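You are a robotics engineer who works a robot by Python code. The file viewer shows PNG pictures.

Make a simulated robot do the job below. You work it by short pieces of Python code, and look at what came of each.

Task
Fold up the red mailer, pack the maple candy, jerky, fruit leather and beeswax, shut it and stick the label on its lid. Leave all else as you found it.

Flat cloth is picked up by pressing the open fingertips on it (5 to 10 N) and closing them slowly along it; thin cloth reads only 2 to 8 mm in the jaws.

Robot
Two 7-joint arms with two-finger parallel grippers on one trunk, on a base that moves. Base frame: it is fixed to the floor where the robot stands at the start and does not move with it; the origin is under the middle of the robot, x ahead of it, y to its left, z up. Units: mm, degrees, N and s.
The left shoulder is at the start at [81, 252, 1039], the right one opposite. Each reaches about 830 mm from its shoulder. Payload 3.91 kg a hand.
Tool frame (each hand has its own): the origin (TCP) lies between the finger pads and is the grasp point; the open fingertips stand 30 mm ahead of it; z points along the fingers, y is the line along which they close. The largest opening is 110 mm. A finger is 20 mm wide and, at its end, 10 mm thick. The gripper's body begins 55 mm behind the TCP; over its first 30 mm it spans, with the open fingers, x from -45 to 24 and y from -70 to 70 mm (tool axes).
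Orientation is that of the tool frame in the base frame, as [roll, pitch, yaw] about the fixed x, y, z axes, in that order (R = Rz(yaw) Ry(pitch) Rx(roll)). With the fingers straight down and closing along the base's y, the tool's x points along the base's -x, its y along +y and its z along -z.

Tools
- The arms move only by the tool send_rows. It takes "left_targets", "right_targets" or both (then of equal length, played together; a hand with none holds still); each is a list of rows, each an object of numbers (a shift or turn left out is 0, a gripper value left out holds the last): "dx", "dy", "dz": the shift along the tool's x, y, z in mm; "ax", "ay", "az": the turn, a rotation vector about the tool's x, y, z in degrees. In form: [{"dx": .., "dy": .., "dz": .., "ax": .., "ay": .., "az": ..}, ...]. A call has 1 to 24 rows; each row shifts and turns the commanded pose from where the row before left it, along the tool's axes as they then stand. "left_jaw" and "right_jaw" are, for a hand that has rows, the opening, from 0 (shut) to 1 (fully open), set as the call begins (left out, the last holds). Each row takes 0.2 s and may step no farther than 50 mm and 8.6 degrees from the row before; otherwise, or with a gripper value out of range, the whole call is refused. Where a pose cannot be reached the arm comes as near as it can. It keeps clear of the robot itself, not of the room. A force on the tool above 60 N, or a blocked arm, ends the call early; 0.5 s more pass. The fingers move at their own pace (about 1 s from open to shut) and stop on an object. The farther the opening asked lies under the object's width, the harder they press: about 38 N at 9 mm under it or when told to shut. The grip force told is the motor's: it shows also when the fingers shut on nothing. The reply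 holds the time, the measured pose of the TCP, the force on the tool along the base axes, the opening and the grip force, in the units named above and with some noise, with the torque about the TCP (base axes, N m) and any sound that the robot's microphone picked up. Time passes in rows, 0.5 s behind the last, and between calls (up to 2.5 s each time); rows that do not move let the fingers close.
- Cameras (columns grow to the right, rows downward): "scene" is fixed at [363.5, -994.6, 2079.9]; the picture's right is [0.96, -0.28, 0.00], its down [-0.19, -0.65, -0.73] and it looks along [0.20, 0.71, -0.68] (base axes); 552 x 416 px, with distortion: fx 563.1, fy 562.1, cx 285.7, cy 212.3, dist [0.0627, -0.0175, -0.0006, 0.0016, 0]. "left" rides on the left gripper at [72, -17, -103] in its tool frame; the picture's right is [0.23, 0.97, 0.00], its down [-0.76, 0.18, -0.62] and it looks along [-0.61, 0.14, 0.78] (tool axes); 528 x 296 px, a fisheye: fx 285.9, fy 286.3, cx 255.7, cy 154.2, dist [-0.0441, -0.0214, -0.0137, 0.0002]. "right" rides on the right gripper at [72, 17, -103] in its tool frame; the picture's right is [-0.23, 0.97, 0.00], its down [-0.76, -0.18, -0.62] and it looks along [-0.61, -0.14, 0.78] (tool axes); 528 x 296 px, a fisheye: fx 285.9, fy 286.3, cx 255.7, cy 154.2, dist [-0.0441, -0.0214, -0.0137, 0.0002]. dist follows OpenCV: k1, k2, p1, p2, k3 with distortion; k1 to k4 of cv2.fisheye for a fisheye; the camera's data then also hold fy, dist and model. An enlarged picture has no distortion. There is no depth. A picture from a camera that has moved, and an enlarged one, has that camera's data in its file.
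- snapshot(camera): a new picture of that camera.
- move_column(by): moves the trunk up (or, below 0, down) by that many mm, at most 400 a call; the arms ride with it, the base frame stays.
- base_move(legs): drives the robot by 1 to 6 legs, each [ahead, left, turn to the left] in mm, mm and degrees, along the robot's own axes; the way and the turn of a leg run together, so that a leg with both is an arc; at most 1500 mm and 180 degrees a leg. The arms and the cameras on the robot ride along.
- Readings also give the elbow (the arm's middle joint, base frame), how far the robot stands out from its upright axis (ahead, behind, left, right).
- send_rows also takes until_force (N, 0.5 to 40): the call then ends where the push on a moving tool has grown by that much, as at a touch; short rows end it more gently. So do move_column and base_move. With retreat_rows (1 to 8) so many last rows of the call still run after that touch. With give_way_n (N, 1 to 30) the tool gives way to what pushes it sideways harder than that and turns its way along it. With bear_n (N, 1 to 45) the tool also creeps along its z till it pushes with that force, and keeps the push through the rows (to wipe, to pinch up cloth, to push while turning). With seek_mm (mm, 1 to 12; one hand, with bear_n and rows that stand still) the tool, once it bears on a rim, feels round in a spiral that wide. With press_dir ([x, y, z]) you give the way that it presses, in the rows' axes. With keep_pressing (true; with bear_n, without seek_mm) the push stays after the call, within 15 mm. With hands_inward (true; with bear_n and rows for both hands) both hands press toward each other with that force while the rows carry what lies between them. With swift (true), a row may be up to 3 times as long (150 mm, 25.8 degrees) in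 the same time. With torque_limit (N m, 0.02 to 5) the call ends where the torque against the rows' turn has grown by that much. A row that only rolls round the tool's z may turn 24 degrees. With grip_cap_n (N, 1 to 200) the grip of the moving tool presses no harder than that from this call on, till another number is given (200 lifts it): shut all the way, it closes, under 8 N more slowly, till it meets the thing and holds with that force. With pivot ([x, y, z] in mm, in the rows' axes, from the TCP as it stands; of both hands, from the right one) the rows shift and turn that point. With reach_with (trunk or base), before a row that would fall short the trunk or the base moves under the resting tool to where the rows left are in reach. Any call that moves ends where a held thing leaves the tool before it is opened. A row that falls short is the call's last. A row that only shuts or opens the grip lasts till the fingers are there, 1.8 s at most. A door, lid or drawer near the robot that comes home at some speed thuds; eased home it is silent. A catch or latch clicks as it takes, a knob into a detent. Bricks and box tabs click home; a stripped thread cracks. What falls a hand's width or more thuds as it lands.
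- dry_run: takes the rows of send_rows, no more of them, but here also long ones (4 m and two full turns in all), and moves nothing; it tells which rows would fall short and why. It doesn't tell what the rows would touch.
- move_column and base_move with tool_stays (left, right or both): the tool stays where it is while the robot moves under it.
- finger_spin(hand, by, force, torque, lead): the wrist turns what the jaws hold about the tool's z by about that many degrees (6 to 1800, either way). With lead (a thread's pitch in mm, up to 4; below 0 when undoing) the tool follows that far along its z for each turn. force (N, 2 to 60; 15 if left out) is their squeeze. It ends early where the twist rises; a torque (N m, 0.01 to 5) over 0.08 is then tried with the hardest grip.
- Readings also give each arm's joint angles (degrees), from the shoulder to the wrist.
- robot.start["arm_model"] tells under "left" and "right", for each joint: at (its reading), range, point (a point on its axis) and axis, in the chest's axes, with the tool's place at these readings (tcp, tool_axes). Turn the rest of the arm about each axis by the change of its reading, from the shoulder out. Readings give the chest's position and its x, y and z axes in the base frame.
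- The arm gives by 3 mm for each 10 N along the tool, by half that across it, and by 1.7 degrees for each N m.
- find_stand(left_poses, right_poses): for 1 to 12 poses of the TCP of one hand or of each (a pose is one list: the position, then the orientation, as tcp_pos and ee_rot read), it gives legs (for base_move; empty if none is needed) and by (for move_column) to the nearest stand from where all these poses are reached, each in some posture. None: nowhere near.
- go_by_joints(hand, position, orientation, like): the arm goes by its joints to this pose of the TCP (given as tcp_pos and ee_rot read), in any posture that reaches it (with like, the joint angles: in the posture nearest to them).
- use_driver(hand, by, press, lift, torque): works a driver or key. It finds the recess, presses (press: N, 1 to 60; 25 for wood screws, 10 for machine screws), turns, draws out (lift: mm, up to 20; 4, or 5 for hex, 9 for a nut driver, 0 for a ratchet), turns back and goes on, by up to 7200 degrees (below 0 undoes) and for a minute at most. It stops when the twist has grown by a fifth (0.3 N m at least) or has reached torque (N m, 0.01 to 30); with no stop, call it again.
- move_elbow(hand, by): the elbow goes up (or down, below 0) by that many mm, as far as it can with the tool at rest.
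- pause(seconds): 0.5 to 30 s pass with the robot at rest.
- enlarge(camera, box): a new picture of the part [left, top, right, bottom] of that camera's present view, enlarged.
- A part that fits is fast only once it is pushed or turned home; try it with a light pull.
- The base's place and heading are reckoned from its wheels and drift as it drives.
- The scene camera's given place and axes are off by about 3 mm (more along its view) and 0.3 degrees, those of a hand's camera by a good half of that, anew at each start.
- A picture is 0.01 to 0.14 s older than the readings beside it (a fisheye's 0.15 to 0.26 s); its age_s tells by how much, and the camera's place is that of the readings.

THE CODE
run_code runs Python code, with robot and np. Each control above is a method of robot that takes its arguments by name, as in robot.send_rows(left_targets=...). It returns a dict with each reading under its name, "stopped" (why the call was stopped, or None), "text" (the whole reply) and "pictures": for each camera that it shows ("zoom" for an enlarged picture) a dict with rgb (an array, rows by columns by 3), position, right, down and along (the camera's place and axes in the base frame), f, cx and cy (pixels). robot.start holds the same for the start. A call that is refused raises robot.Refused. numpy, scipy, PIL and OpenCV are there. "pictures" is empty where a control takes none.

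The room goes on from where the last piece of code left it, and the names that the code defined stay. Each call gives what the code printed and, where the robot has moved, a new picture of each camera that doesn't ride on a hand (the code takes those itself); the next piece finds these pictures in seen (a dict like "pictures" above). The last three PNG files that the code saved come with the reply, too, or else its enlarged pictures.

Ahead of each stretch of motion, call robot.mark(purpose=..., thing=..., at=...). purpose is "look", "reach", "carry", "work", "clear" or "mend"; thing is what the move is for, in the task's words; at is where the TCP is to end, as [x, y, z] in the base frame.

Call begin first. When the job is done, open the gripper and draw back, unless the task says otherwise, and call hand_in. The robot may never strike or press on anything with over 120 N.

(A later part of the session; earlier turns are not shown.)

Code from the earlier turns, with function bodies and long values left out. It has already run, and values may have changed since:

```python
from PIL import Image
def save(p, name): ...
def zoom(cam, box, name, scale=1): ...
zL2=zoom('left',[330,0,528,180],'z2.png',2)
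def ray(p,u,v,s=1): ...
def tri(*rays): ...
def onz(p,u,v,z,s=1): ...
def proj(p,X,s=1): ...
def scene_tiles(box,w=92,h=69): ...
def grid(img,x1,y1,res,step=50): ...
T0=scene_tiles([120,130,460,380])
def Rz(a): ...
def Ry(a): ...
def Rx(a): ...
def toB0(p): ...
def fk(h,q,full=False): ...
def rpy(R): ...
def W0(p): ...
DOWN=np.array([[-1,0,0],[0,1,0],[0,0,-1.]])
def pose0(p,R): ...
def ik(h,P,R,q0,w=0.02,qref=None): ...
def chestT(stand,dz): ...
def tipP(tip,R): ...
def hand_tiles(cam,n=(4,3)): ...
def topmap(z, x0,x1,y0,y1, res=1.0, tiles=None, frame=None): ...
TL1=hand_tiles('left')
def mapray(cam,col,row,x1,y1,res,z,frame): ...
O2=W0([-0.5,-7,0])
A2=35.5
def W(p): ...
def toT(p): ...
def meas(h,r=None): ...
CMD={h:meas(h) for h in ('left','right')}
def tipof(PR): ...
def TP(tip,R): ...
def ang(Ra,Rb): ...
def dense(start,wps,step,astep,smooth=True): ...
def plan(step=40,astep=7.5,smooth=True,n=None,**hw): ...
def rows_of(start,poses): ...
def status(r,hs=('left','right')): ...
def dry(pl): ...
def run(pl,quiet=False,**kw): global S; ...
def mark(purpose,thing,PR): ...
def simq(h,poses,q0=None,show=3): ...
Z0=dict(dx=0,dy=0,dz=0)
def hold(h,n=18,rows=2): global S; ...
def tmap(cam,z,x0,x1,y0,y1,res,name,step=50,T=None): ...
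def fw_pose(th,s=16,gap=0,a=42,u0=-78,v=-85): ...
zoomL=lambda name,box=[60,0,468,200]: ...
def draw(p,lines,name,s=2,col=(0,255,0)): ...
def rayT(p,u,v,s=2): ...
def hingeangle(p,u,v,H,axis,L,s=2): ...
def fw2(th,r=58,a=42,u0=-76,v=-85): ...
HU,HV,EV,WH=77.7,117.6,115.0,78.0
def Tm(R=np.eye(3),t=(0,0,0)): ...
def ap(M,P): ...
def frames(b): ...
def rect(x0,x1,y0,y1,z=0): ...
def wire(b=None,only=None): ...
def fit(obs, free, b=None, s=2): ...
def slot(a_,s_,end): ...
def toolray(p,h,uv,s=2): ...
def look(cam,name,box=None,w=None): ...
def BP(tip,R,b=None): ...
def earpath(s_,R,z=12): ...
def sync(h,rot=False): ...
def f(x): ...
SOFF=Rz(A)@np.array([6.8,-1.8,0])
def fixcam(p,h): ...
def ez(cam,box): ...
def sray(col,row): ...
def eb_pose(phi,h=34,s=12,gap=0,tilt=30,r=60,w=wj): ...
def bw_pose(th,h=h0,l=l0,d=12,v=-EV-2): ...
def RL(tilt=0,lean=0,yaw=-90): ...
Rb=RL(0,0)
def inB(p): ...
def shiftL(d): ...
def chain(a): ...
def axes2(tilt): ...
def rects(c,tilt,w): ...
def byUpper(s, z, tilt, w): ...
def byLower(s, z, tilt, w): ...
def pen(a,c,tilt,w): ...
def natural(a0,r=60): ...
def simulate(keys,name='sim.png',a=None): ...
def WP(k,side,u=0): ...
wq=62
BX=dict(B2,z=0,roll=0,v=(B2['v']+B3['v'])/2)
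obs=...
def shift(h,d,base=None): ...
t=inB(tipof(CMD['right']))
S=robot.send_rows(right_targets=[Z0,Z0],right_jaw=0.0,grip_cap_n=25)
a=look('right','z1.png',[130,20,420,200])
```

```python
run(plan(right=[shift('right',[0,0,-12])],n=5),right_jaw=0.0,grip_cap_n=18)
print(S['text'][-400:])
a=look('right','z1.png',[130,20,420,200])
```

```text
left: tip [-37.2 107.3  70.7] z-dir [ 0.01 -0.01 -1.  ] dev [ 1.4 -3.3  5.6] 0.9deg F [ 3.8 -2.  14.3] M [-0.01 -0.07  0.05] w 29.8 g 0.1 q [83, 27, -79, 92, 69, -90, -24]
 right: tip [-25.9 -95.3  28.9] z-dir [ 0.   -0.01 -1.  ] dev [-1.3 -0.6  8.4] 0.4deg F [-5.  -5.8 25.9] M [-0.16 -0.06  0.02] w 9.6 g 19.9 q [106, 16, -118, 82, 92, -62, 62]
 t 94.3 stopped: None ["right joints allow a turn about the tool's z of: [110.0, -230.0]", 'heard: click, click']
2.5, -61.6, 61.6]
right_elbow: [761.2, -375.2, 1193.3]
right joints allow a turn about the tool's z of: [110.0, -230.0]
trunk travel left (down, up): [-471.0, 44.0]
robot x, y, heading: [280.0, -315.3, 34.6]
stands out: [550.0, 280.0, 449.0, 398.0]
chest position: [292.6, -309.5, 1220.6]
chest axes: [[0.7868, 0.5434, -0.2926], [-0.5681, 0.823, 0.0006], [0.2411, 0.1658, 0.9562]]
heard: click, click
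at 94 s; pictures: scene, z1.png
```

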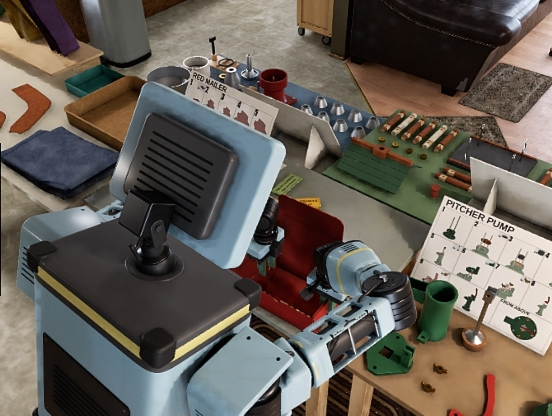

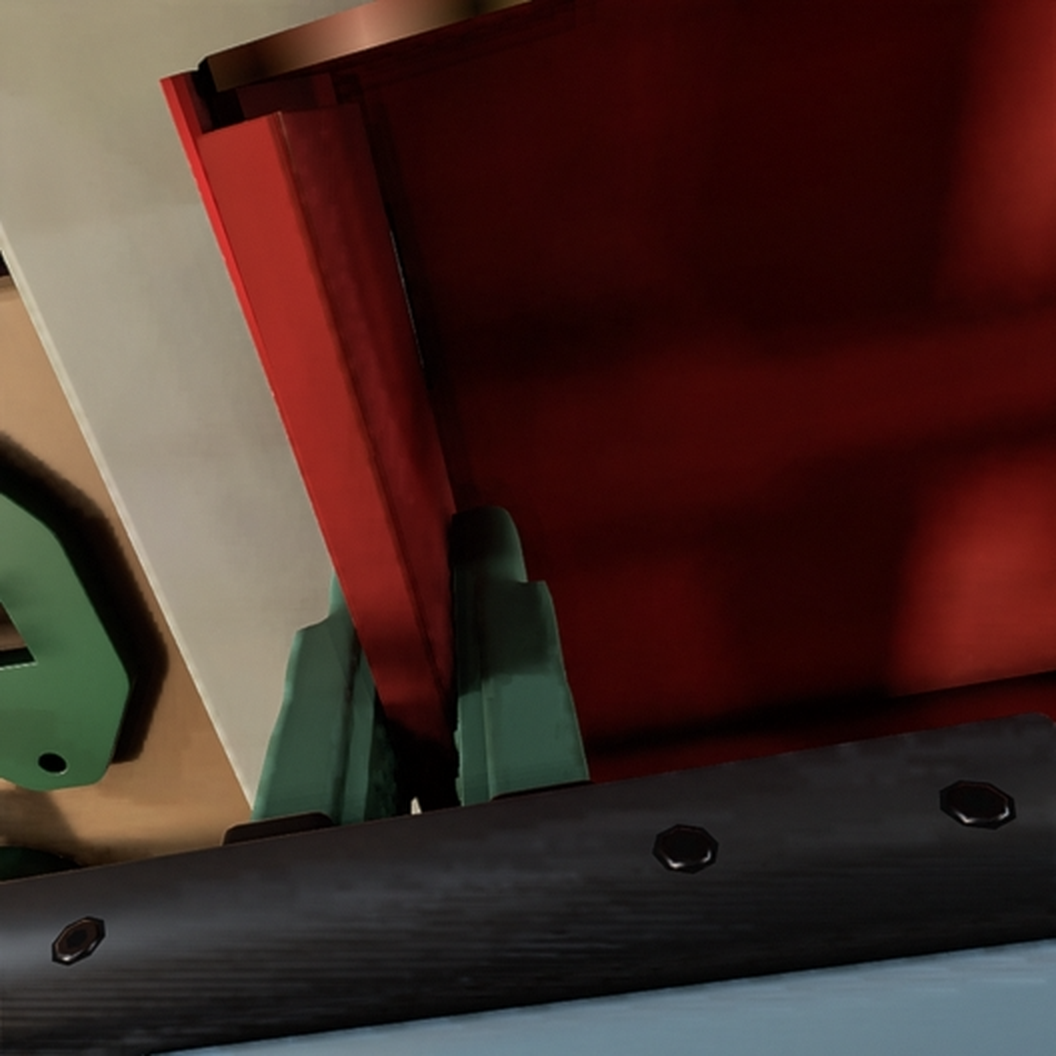

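```python
def mapT(T,z,x0,x1,y0,y1,res,name,step=20,off=None):
    TT=T if off is None else [dict(p,position=np.array(p['position'])+off) for p in T]
    m=topmap(O2[2]+z,x0,x1,y0,y1,res,TT,(O2,A2)); Image.fromarray(grid(m,x1,y1,res,step)).save(name)
zL2o=dict(zL2,position=np.array(zL2['position'])+SOFF)
mapT(TL1,0,-100,460,180,820,0.6,'m.png',50)
mapT(T0,0,-100,460,180,820,0.6,'m2.png',50,SOFF)
```

```text
at 94 s; pictures: m.png, m2.png
```

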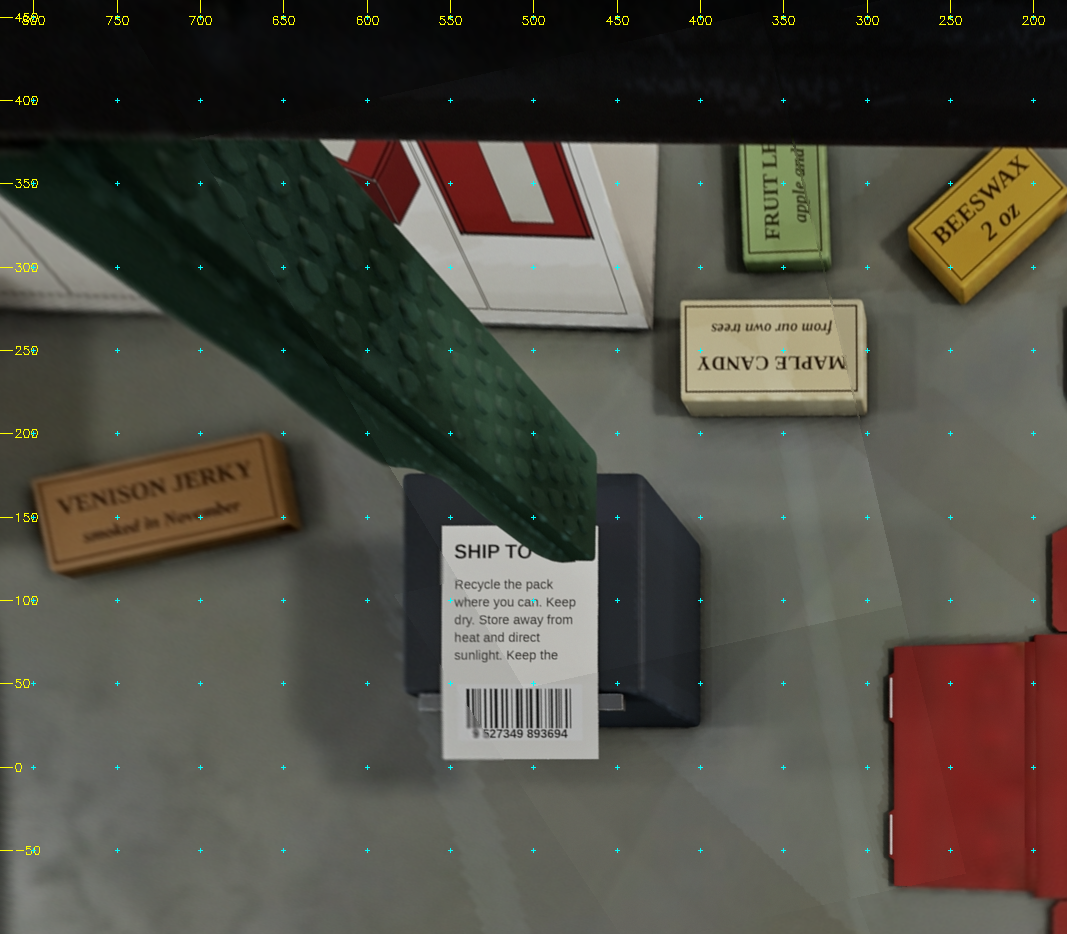

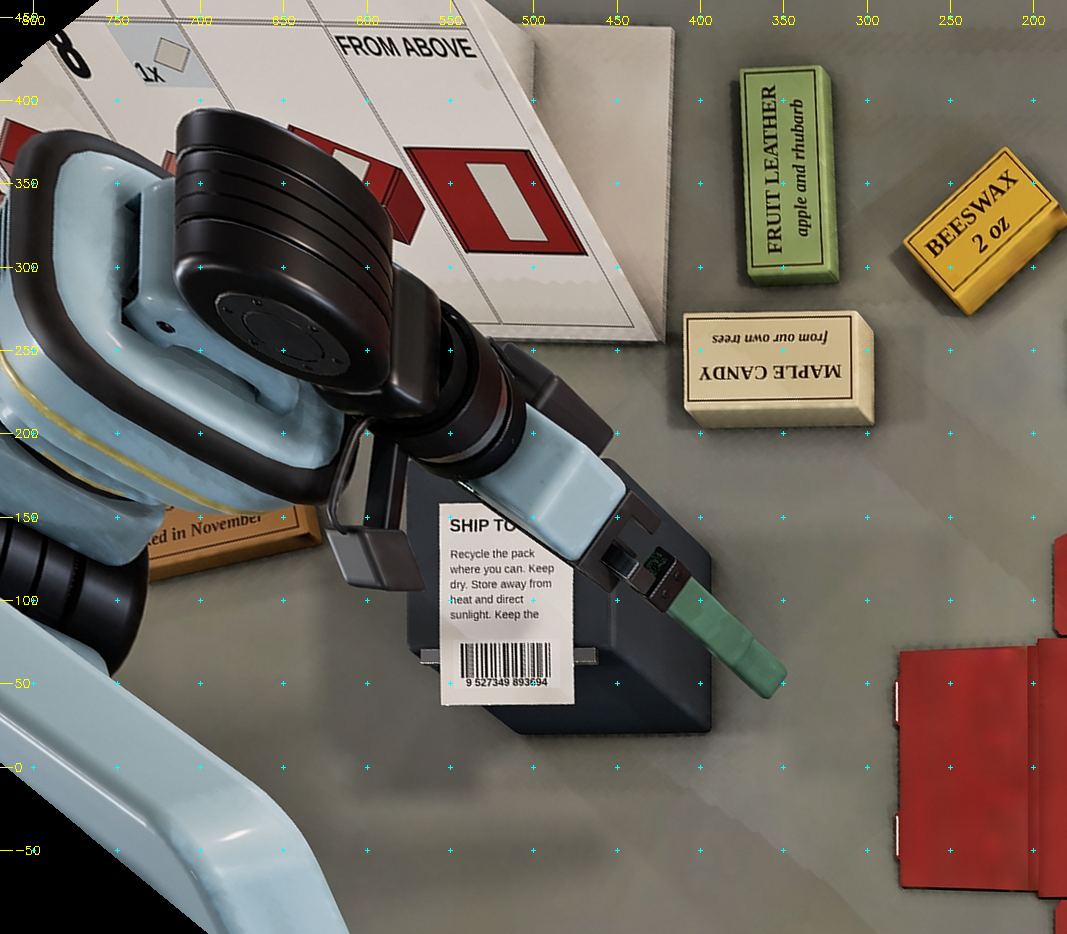

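```python
mark('clear','red mailer: left ears',BP([0,125,100],Rb))
pl=plan(left=[shiftL([0,0,20]),shiftL([-4,14,34])],right=[shift('right',[-1,-2,8.5])],n=3)
run(pl,right_jaw=0.0,grip_cap_n=200)
b=look('left','z3.png',[100,20,430,200])
```

```text
left: tip [-43.9 123.4  96.8] z-dir [-0.01 -0.   -1.  ] dev [-0.1 -1.2 -2.3] 0.2deg F [-0.2 -0.7  0. ] M [-0.01  0.02 -0.02] w 30.5 g 0.0 q [85, 30, -77, 97, 71, -94, -23]
 right: tip [-25.8 -97.8  28.7] z-dir [ 0.  0. -1.] dev [-0.3 -1.3 -0.3] 0.2deg F [ 0.1  0.2 10.4] M [-0.01  0.57  0.11] w 9.0 g 38.3 q [106, 17, -118, 83, 92, -61, 62]
 t 96.0 stopped: None ["left joints allow a turn about the tool's z of: [150.0, -200.0]", "right joints allow a turn about the tool's z of: [110.0, -230.0]"]
at 96 s; pictures: scene, z3.png
```

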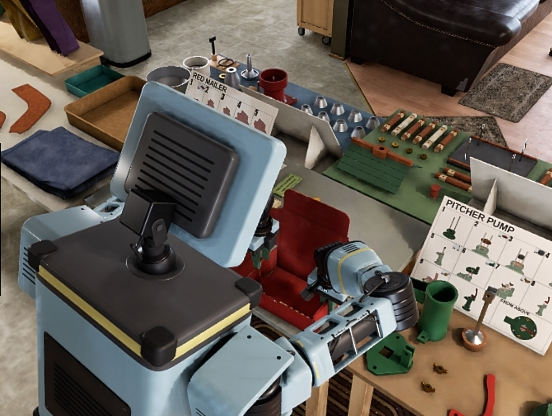

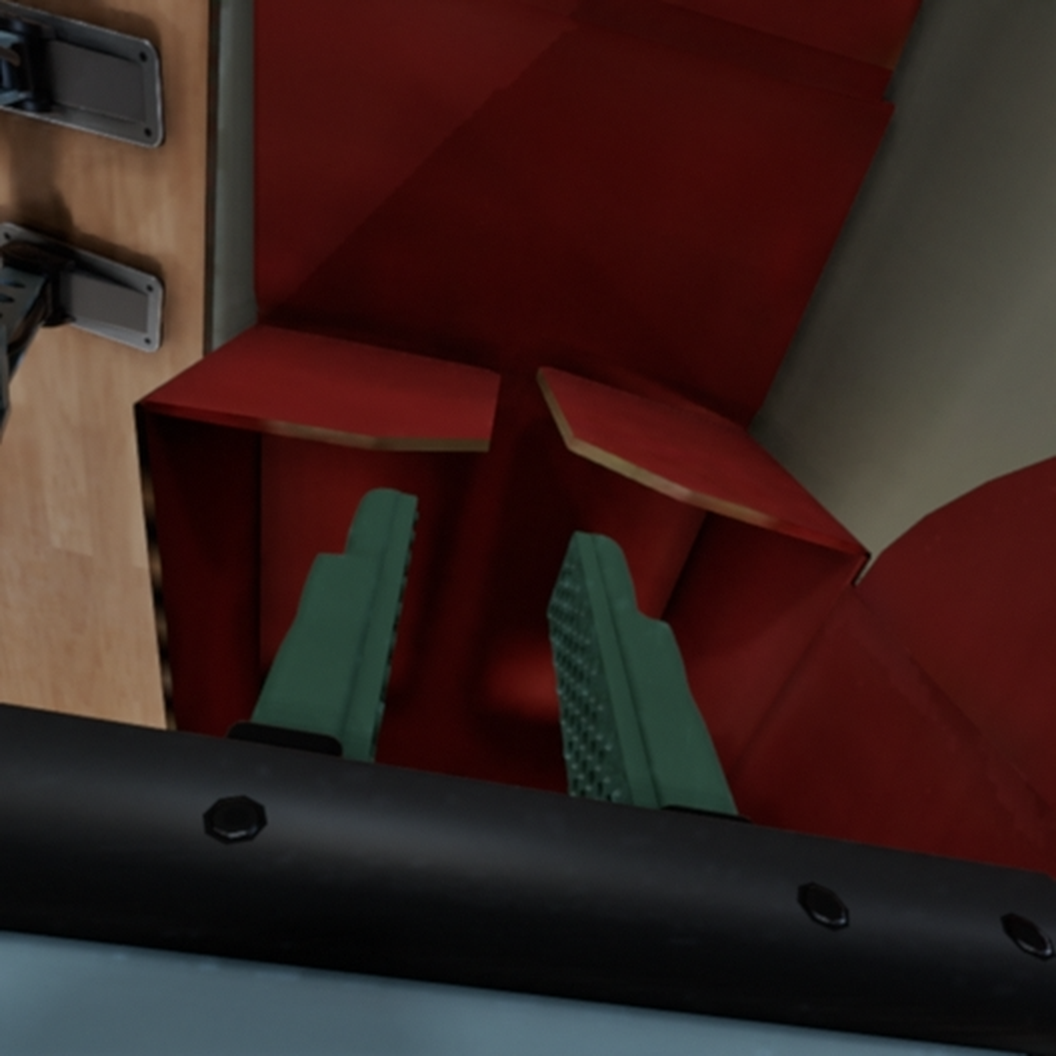

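```python
obs=[(b,'oL',[HU,79.2,1.25],(893,103)),(b,'base',[-HU,EV+1,1],(257,324)),(b,'base',[HU,EV+1,1],(748,428)),(b,'fw',[-WH,EV,0],(139,406)),(b,'bw',[WH,EV,0],(868,555)),(b,'efL',[-59,72,0],(488,445)),(b,'ebL',[59,72,0],(570,441)),(b,'efL',[-6,72,0],(499,377)),(b,'ebL',[6,72,0],(540,374))]
B3=fit(obs,['u','v','z','yaw','fw','bw','efL','ebL'],dict(BX,efL=85,ebL=85,oR=90,sR=90,iR=90))
BX=dict(B3,z=0)
sync('left',True); sync('right',True)
print(inB(tipof(CMD['right'])))
def carry(h,bnew,b=None):
    b=b or BX; Q=Rz(bnew['yaw']-b['yaw']); P,R=CMD[h]
    return (Q@(P-[b['u'],b['v'],b['z']])+[bnew['u'],bnew['v'],bnew['z']],Q@R)
BN=dict(BX,u=-35,v=-14,z=34,yaw=1.0)
rw=[carry('right',dict(BX,z=14)),carry('right',dict(BN,v=0,z=30)),carry('right',BN)]
def WPb(k,side,u,b): return BP([u,side*k[0],k[1]+b['z']],Rx(-side*k[2])@DOWN,b)
st=WPb([287,-22,40,0],1,-8,BN)
lw=[BP([-10,200,125],RL(12,0,-60),BN),BP([-10,300,85],RL(32,0,-12),BN),(st[0]-28*st[1][:,2],st[1]),st]
pl=plan(left=lw,step=26); n=len(pl['left'])
pr=plan(right=rw,n=7)['right']; pl['right']=pr+[pr[-1]]*(n-7)
dry(pl)
```

```text
{'u': -31.3, 'v': 19.7, 'z': -0.1, 'yaw': 3.9, 'fw': 87.6, 'bw': 85.8, 'efL': 88.6, 'ebL': 84.9} rms 0.48
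[  -2.6 -117.6   28.7]
dry 15 every row is in reach
at 96 s; pictures: scene
```

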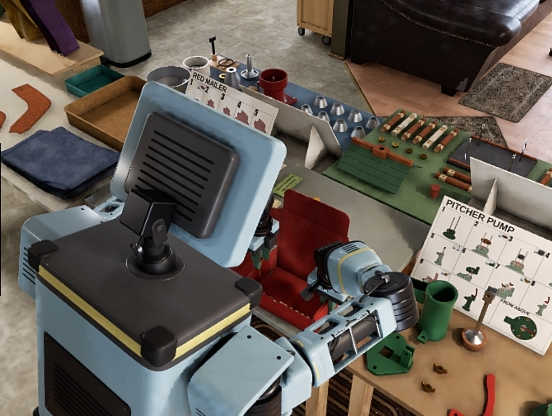

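```python
BN=dict(BX,u=-35,v=-14,z=40,yaw=1.0)
rw=[carry('right',dict(BX,z=14)),carry('right',dict(BN,v=0,z=34)),carry('right',BN)]
st=WPb([288,-27,40,0],1,-8,BN)
lw=[BP([-10,200,128],RL(12,0,-60),BN),BP([-10,300,88],RL(32,0,-12),BN),(st[0]-28*st[1][:,2],st[1]),st]
pl=plan(left=lw,step=26); n=len(pl['left'])
pr=plan(right=rw,n=8)['right']; pl['right']=[CMD['right']]+pr+[pr[-1]]*(n-9)
mark('reach','red mailer: left side wall',st)
run(pl,left_jaw=0.0)
BX=dict(BN,z=36)
b=look('left','z3.png',[110,0,400,200],wire(only=['oL','sL','iL','efL','ebL']))
```

```text
left: tip [-46.9 274.9  12.1] z-dir [ 0.01 -0.64 -0.76] dev [ 1.2  1.1 -1. ] 0.1deg F [ 0.  -0.1  0.1] M [0.03 0.01 0.  ] w 0.1 g 29.3 q [58, 55, -58, 82, 106, -64, 9]
 right: tip [ -35.3 -130.9   65.5] z-dir [ 0. -0. -1.] dev [ 0.3  0.9 -3.2] 0.3deg F [ 0.6  0.5 -0.9] M [-0.09  0.01  0.  ] w 9.0 g 38.4 q [111, 24, -118, 91, 93, -63, 65]
 t 100.1 stopped: None ["left joints allow a turn about the tool's z of: [180.0, -160.0]", "right joints allow a turn about the tool's z of: [110.0, -230.0]"]
at 100 s; pictures: scene, z3.png
```

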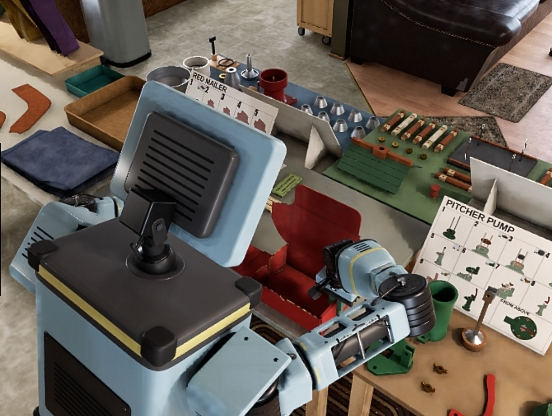

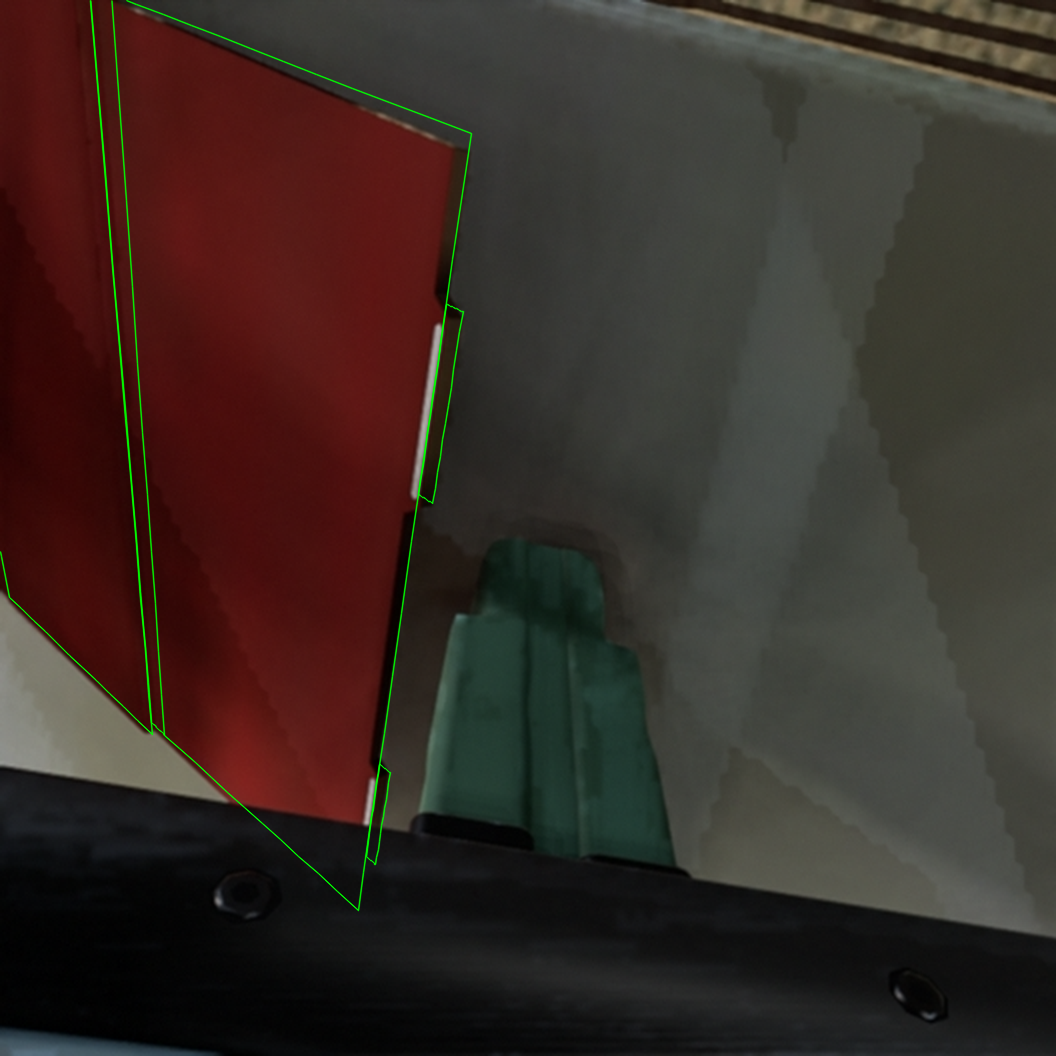

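```python
sync('left',True); sync('right')
B0=dict(BX,z=0)
run(plan(left=[WPb([278,-20,40,0],1,-6,BX)],n=1),quiet=True)
rt=(CMD['right'][0]+[0,0,-40],CMD['right'][1])
mark('work','red mailer: left side wall',WPb([196,102,45,0],1,-3,B0))
pl=plan(left=[WPb([273,15,41,0],1,-5,B0),WPb([269,23,42,0],1,-5,B0)],right=[rt],n=4)
l2=dense(pl['left'][-1],[WPb(k,1,-3,B0) for k in ([249,60,44,0],[222,87,45,0],[196,103,45,0],[184,111,45,0])],16,7)
n2=int(np.ceil(l2[0])); pl['left']+=[l2[1]((i+1)/n2) for i in range(n2)]; pl['right']+=[pl['right'][-1]]*n2
BX=B0
run(pl)
b=look('left','z3.png',None,wire(dict(BX,oL=48,sL=15,iL=15),only=['oL','sL','iL','efL','ebL'])); a=look('right','z1.png')
```

```text
left: tip [-42.9 170.3 113.7] z-dir [ 0.01 -0.7  -0.71] dev [-1.6  0.2  2.9] 0.6deg F [-0.6  0.9  0.9] M [0.01 0.03 0.  ] w 0.1 g 29.3 q [66, 52, -58, 97, 103, -64, 31]
 right: tip [ -35.8 -129.8   28.1] z-dir [ 0.01 -0.   -1.  ] dev [-0.6  1.   2.6] 0.3deg F [-2.  -2.4  7.2] M [-0.03 -0.48 -0.06] w 9.0 g 37.8 q [107, 22, -120, 88, 91, -60, 65]
 t 103.6 stopped: None ["left joints allow a turn about the tool's z of: [200.0, -140.0]", "right joints allow a turn about the tool's z of: [110.0, -230.0]"]
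at 104 s; pictures: scene, z3.png, z1.png
```

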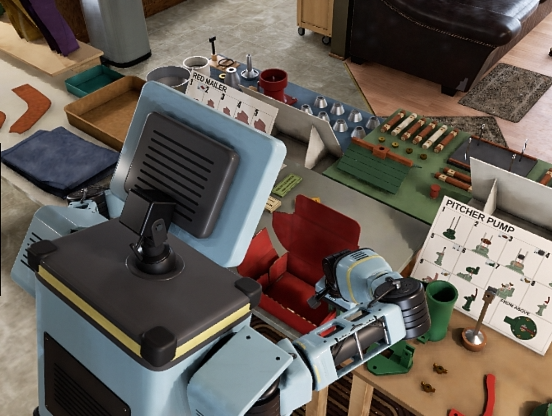

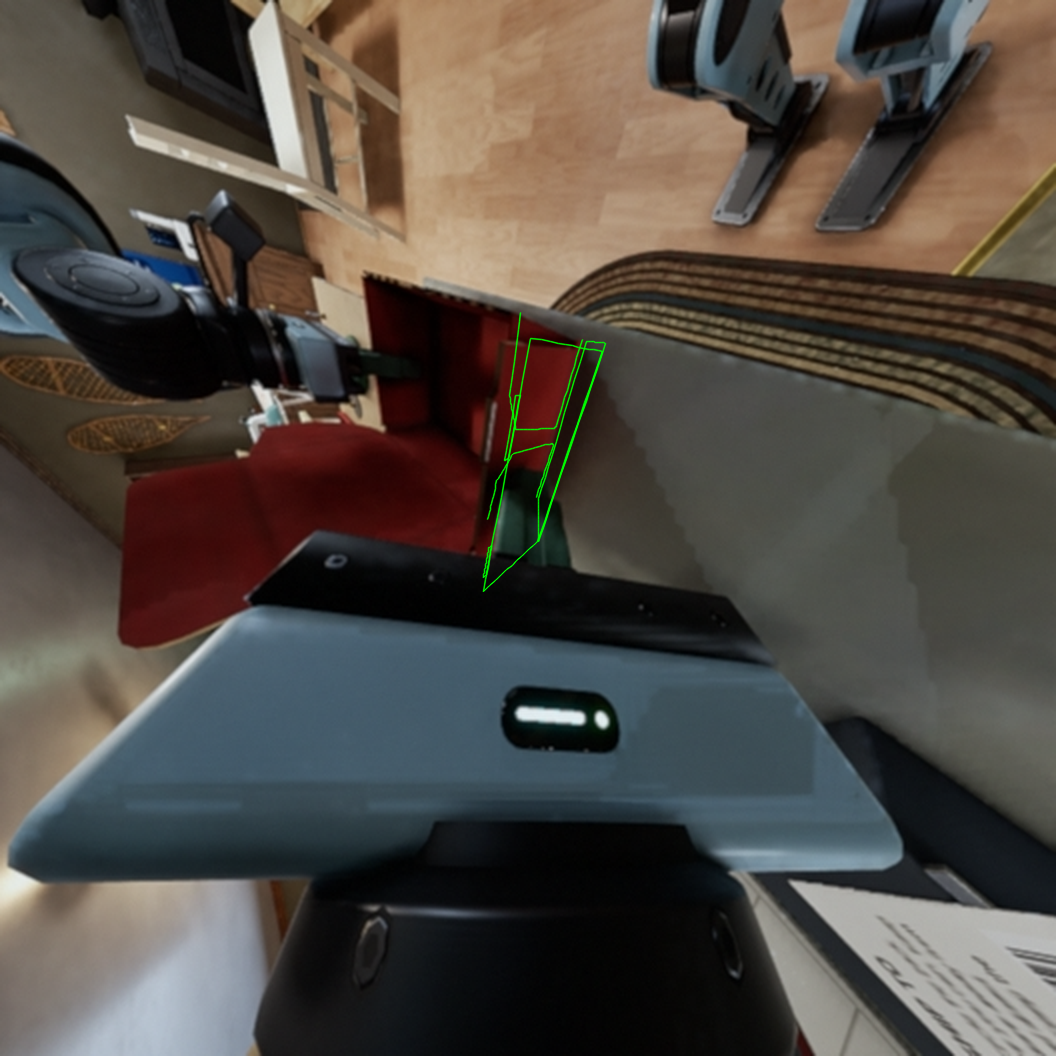

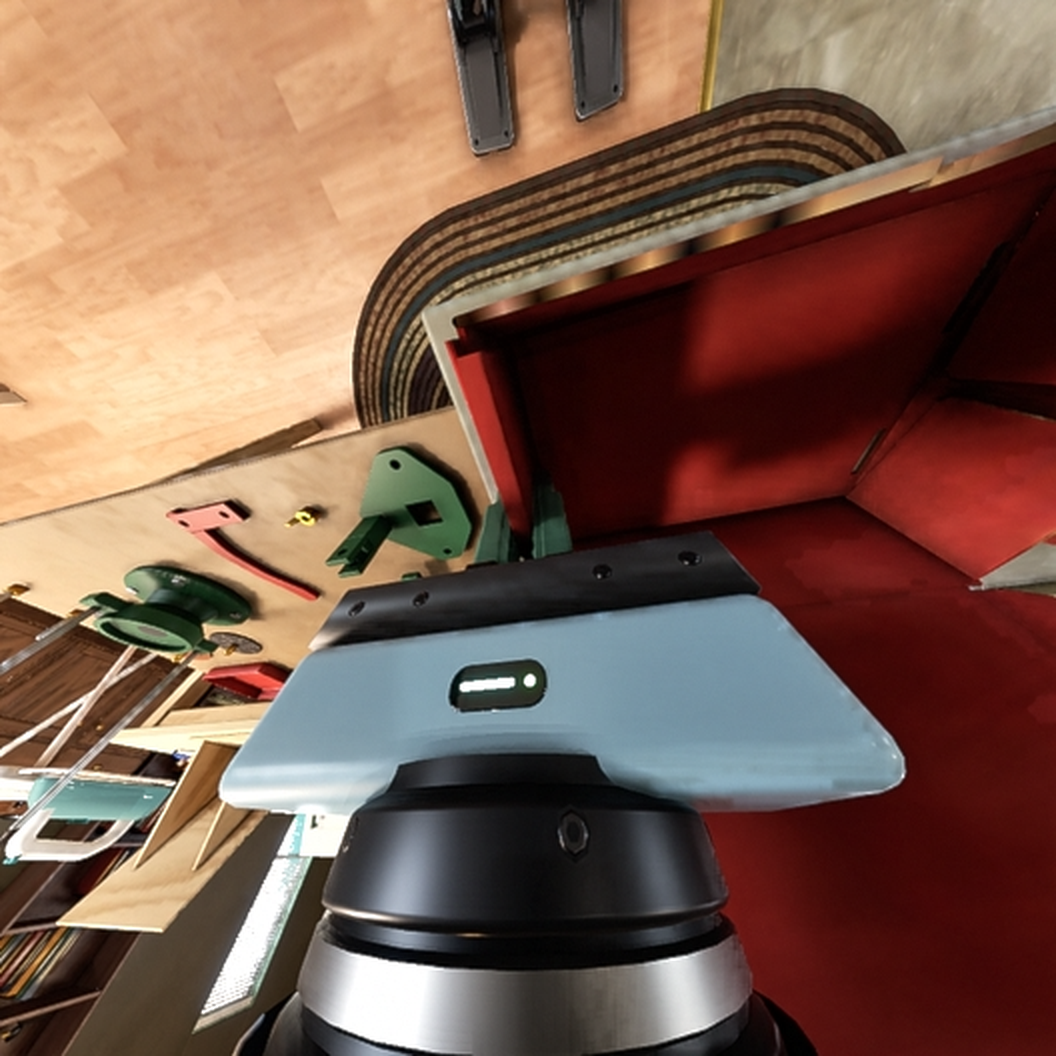

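```python
b2=look('left','z1.png',[170,50,350,180])
obs=[(b,'iL',[-71,77,0],(504,342)),(b,'iL',([-71,77,0],[71,77,0]),(478,530)),(b,'oL',[-HU,79.2,-1.5],(598,342)),(b,'oL',([-HU,79.2,-1.5],[HU,79.2,-1.5]),(556,455)),(a,'base',slot(1,1,24),(882,430)),(a,'base',slot(1,1,56),(854,472)),(a,'base',slot(-1,1,24),(945,332)),(a,'bw',[WH,EV,0],(978,580))]
B3=fit(obs,['u','v','oL','sL','bw'],dict(BX,oL=55,sL=10,iL=10))
F=frames(B3); P,R=meas('left'); cn=P+30*R[:,2]-9*R[:,1]
print('contact in inner wall frame',(np.linalg.inv(F['iL'])@np.append(cn,1)).round(1))
```

```text
{'u': -34.6, 'v': -15.6, 'oL': 52.5, 'sL': 16.3, 'bw': 87.0} rms 1.1
contact in inner wall frame [-5.1 51.3 -1.6  1. ]
at 104 s; pictures: z1.png
```

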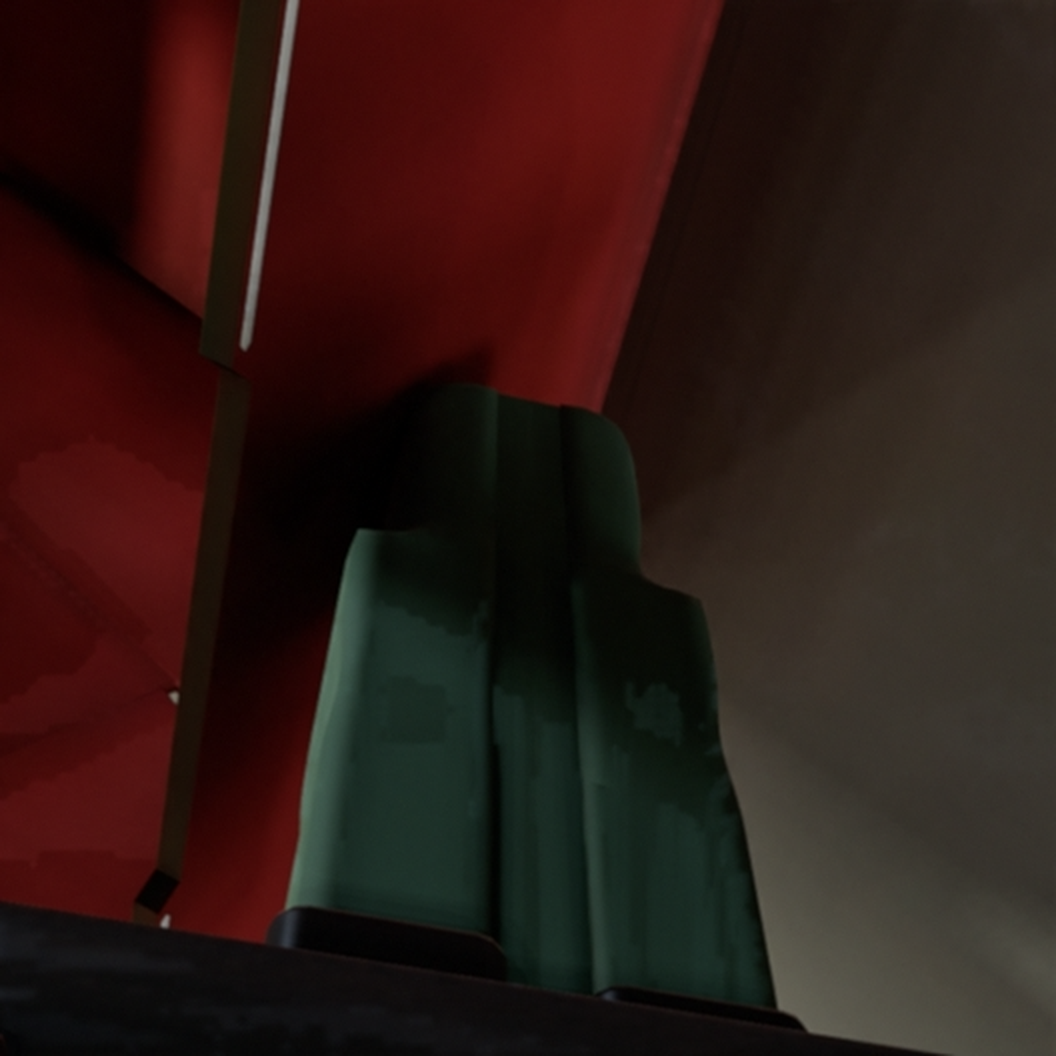

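```python
BX.update(u=-34.6,v=-15.2); sync('left')
first=plan(left=[WP(byUpper(152,128,45,wq),1,-2)],n=3)['left']
K3=[byUpper(122,132,45,wq),byUpper(103,129,43,wq),byUpper(85,120,38,wq),byUpper(70,106,31,wq),byLower(124,66,19,wq),byLower(124,56,0,wq),byLower(128,48,0,wq)]
L_,at=dense(first[-1],[WP(k,1,0) for k in K3],11,5); n=int(np.ceil(L_))
pl={'left':first+[at((i+1)/n) for i in range(n)]}; dry(pl)
mark('work','red mailer: left side wall and inner wall',pl['left'][-1])
run(pl,left_jaw=wq/110)
b=look('left','z3.png',[110,20,400,200],wire(dict(BX,oL=89,sL=62,iL=62),only=['oL','sL','iL'])); a=look('right','z1.png')
```

```text
dry 18 every row is in reach
 left: tip [-35.5  80.9  47.3] z-dir [ 0. -0. -1.] dev [ 0.8 -0.9 -0.7] 0.0deg F [ 0.2 -1.3  2.2] M [-0.09 -0.   -0.02] w 61.8 g 0.1 q [83, 23, -82, 88, 68, -88, 66]
 right: tip [ -35.8 -129.4   28. ] z-dir [ 0.01 -0.   -1.  ] dev [-0.7  1.5  2.5] 0.3deg F [-3.9 -1.4  6.6] M [-0.05 -0.46  0.06] w 9.0 g 38.5 q [107, 22, -120, 88, 91, -60, 65]
 t 107.7 stopped: None ["left joints allow a turn about the tool's z of: [240.0, -130.0]"]
at 108 s; pictures: scene, z3.png, z1.png
```

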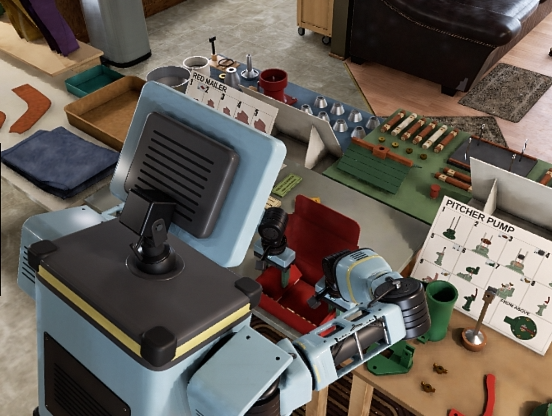

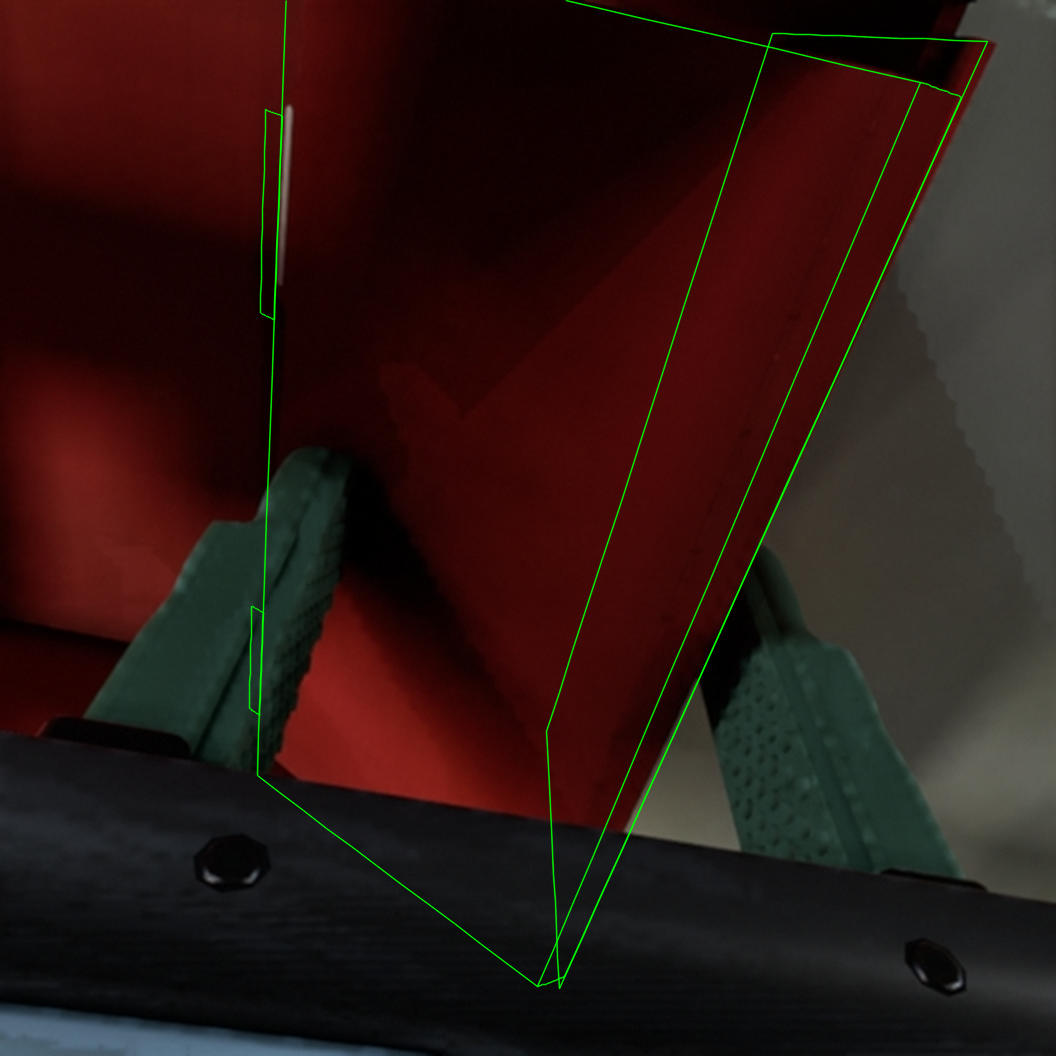

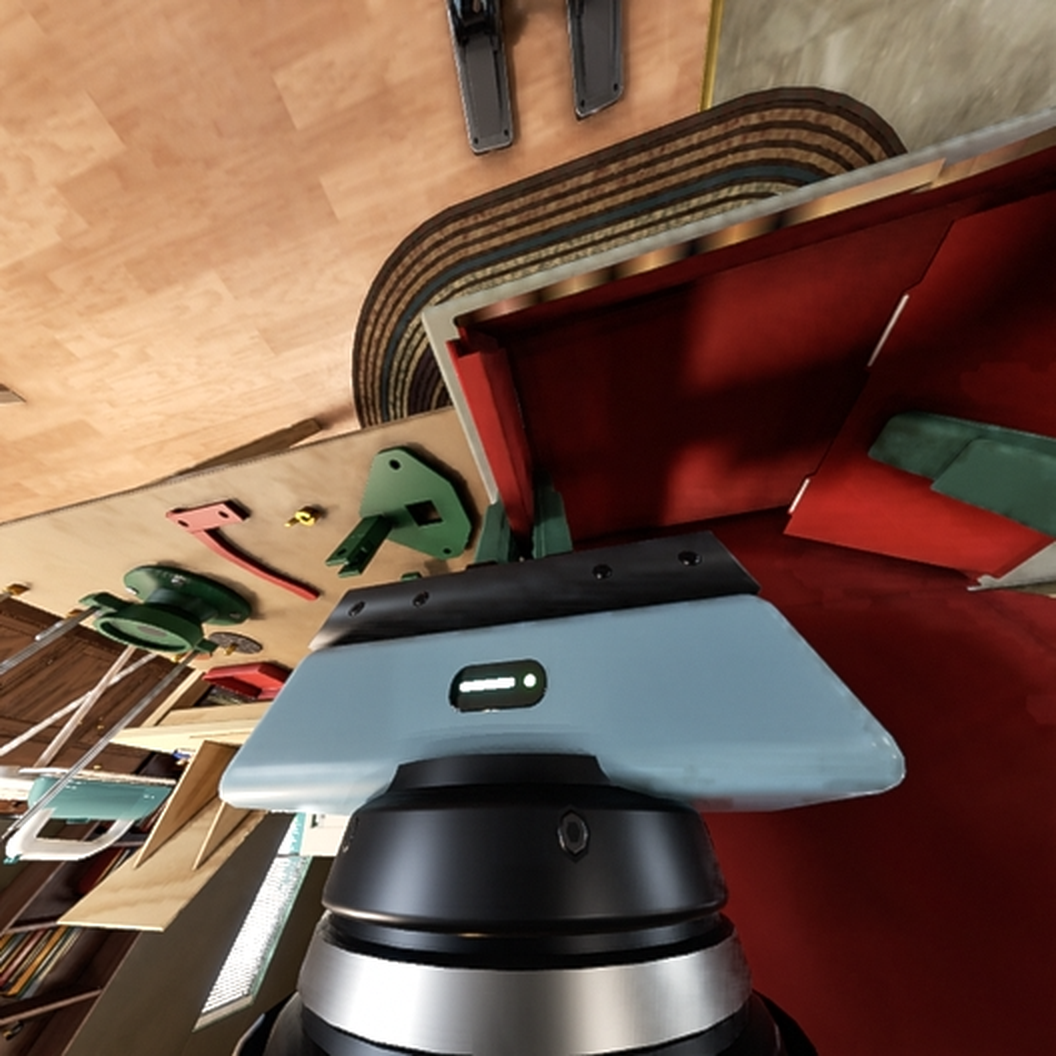

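```python
sync('left'); t=inB(tipof(CMD['left'])); print(t)
tg=shift('left',[-t[0],114.3-t[1],30-t[2]])
mark('work','red mailer: left inner wall',tg)
run(plan(left=[tg],n=3),left_jaw=47/110)
run(plan(left=[shift('left',[0,0,3])],n=2),left_jaw=0.0)
b=look('left','z3.png',[110,20,400,200])
```

```text
[ 0.8 96.1 47.3]
 left: tip [-36.4  99.4  29.4] z-dir [ 0.01  0.   -1.  ] dev [ 0.   0.3 -0.6] 0.3deg F [-0.4 -1.7  1.7] M [-0.08 -0.01  0.02] w 47.0 g 0.4 q [82, 25, -83, 88, 67, -85, 64]
 right: tip [ -33.8 -128.7   28.3] z-dir [ 0.01  0.   -1.  ] dev [1.2 2.1 2.8] 0.3deg F [-0.8  0.9  5.8] M [-0.04 -0.51 -0.16] w 9.0 g 37.4 q [107, 22, -120, 88, 91, -59, 65]
 t 108.6 stopped: None ["left joints allow a turn about the tool's z of: [240.0, -140.0]"]
 left: tip [-37.5 101.8  31.5] z-dir [-0.  0. -1.] dev [-0.9  2.6 -1.5] 0.3deg F [-0.4  2.2  0.8] M [ 0.07 -0.1  -0.05] w 8.5 g 37.5 q [82, 25, -83, 89, 67, -86, 64]
 right: tip [ -33.5 -128.2   28.3] z-dir [ 0.01  0.01 -1.  ] dev [1.5 2.5 2.8] 0.5deg F [0.3 1.3 6.6] M [ 0.06 -0.3   0.1 ] w 9.0 g 37.9 q [107, 22, -120, 88, 91, -59, 65]
 t 109.5 stopped: None ["left joints allow a turn about the tool's z of: [240.0, -140.0]"]
at 109 s; pictures: scene, z3.png
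```

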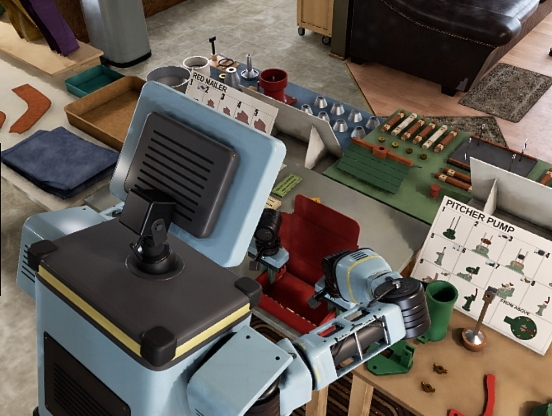

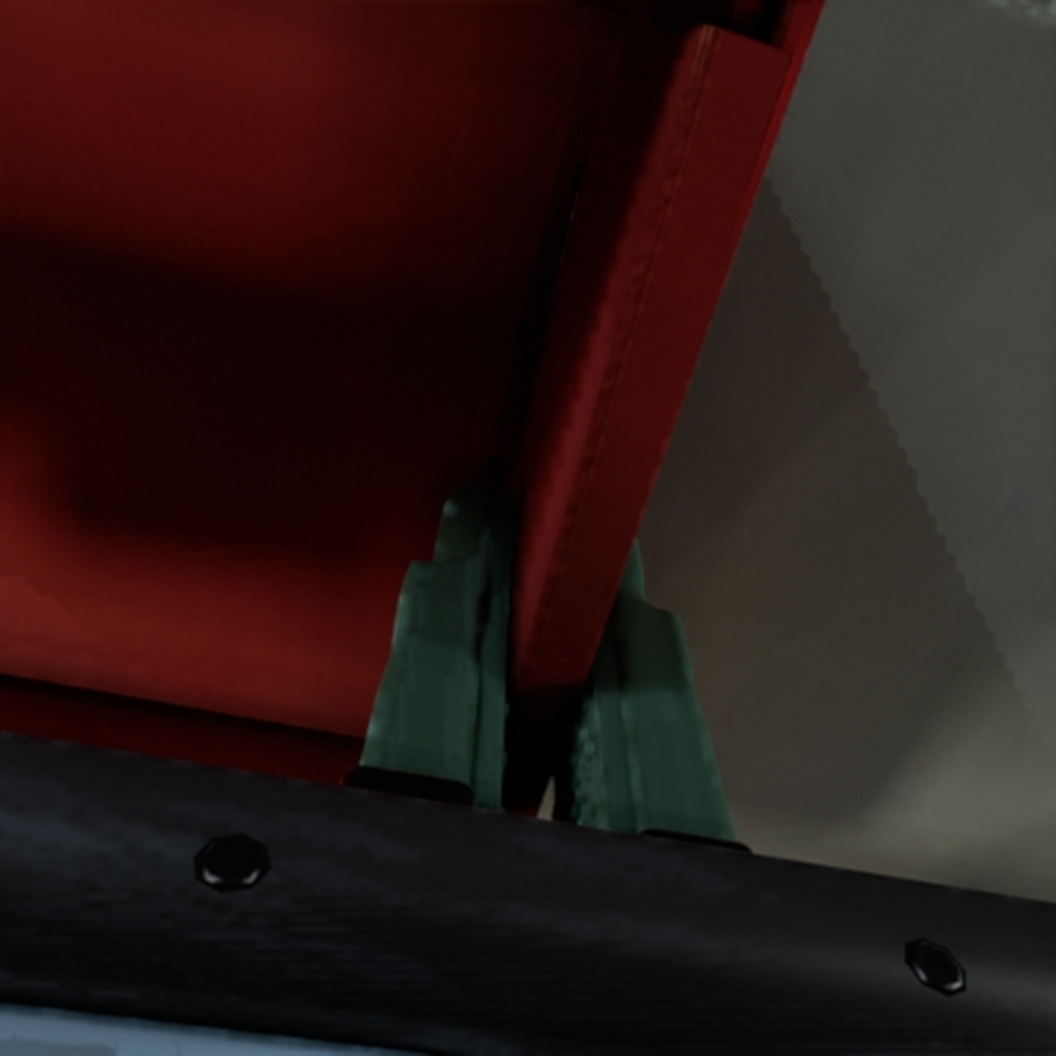

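```python
sync('left')
run(plan(left=[shift('left',[0,0,-12])],n=5),left_jaw=0.0,grip_cap_n=18)
b=look('left','z3.png',[110,20,400,200])
```

```text
left: tip [-37.4 101.4  31. ] z-dir [-0.    0.01 -1.  ] dev [ 0.1 -0.6 11.5] 0.6deg F [-7.1  9.7 26.5] M [-0.01  0.11 -0.08] w 9.0 g 20.1 q [83, 25, -84, 88, 68, -85, 64]
 right: tip [ -33.6 -128.5   28.3] z-dir [ 0.01  0.   -1.  ] dev [1.5 2.3 2.8] 0.5deg F [4.9 0.1 3.6] M [ 0.03 -0.13 -0.02] w 9.0 g 38.1 q [107, 22, -120, 88, 91, -59, 64]
 t 110.7 stopped: None ["left joints allow a turn about the tool's z of: [240.0, -150.0]"]
at 111 s; pictures: scene, z3.png
```

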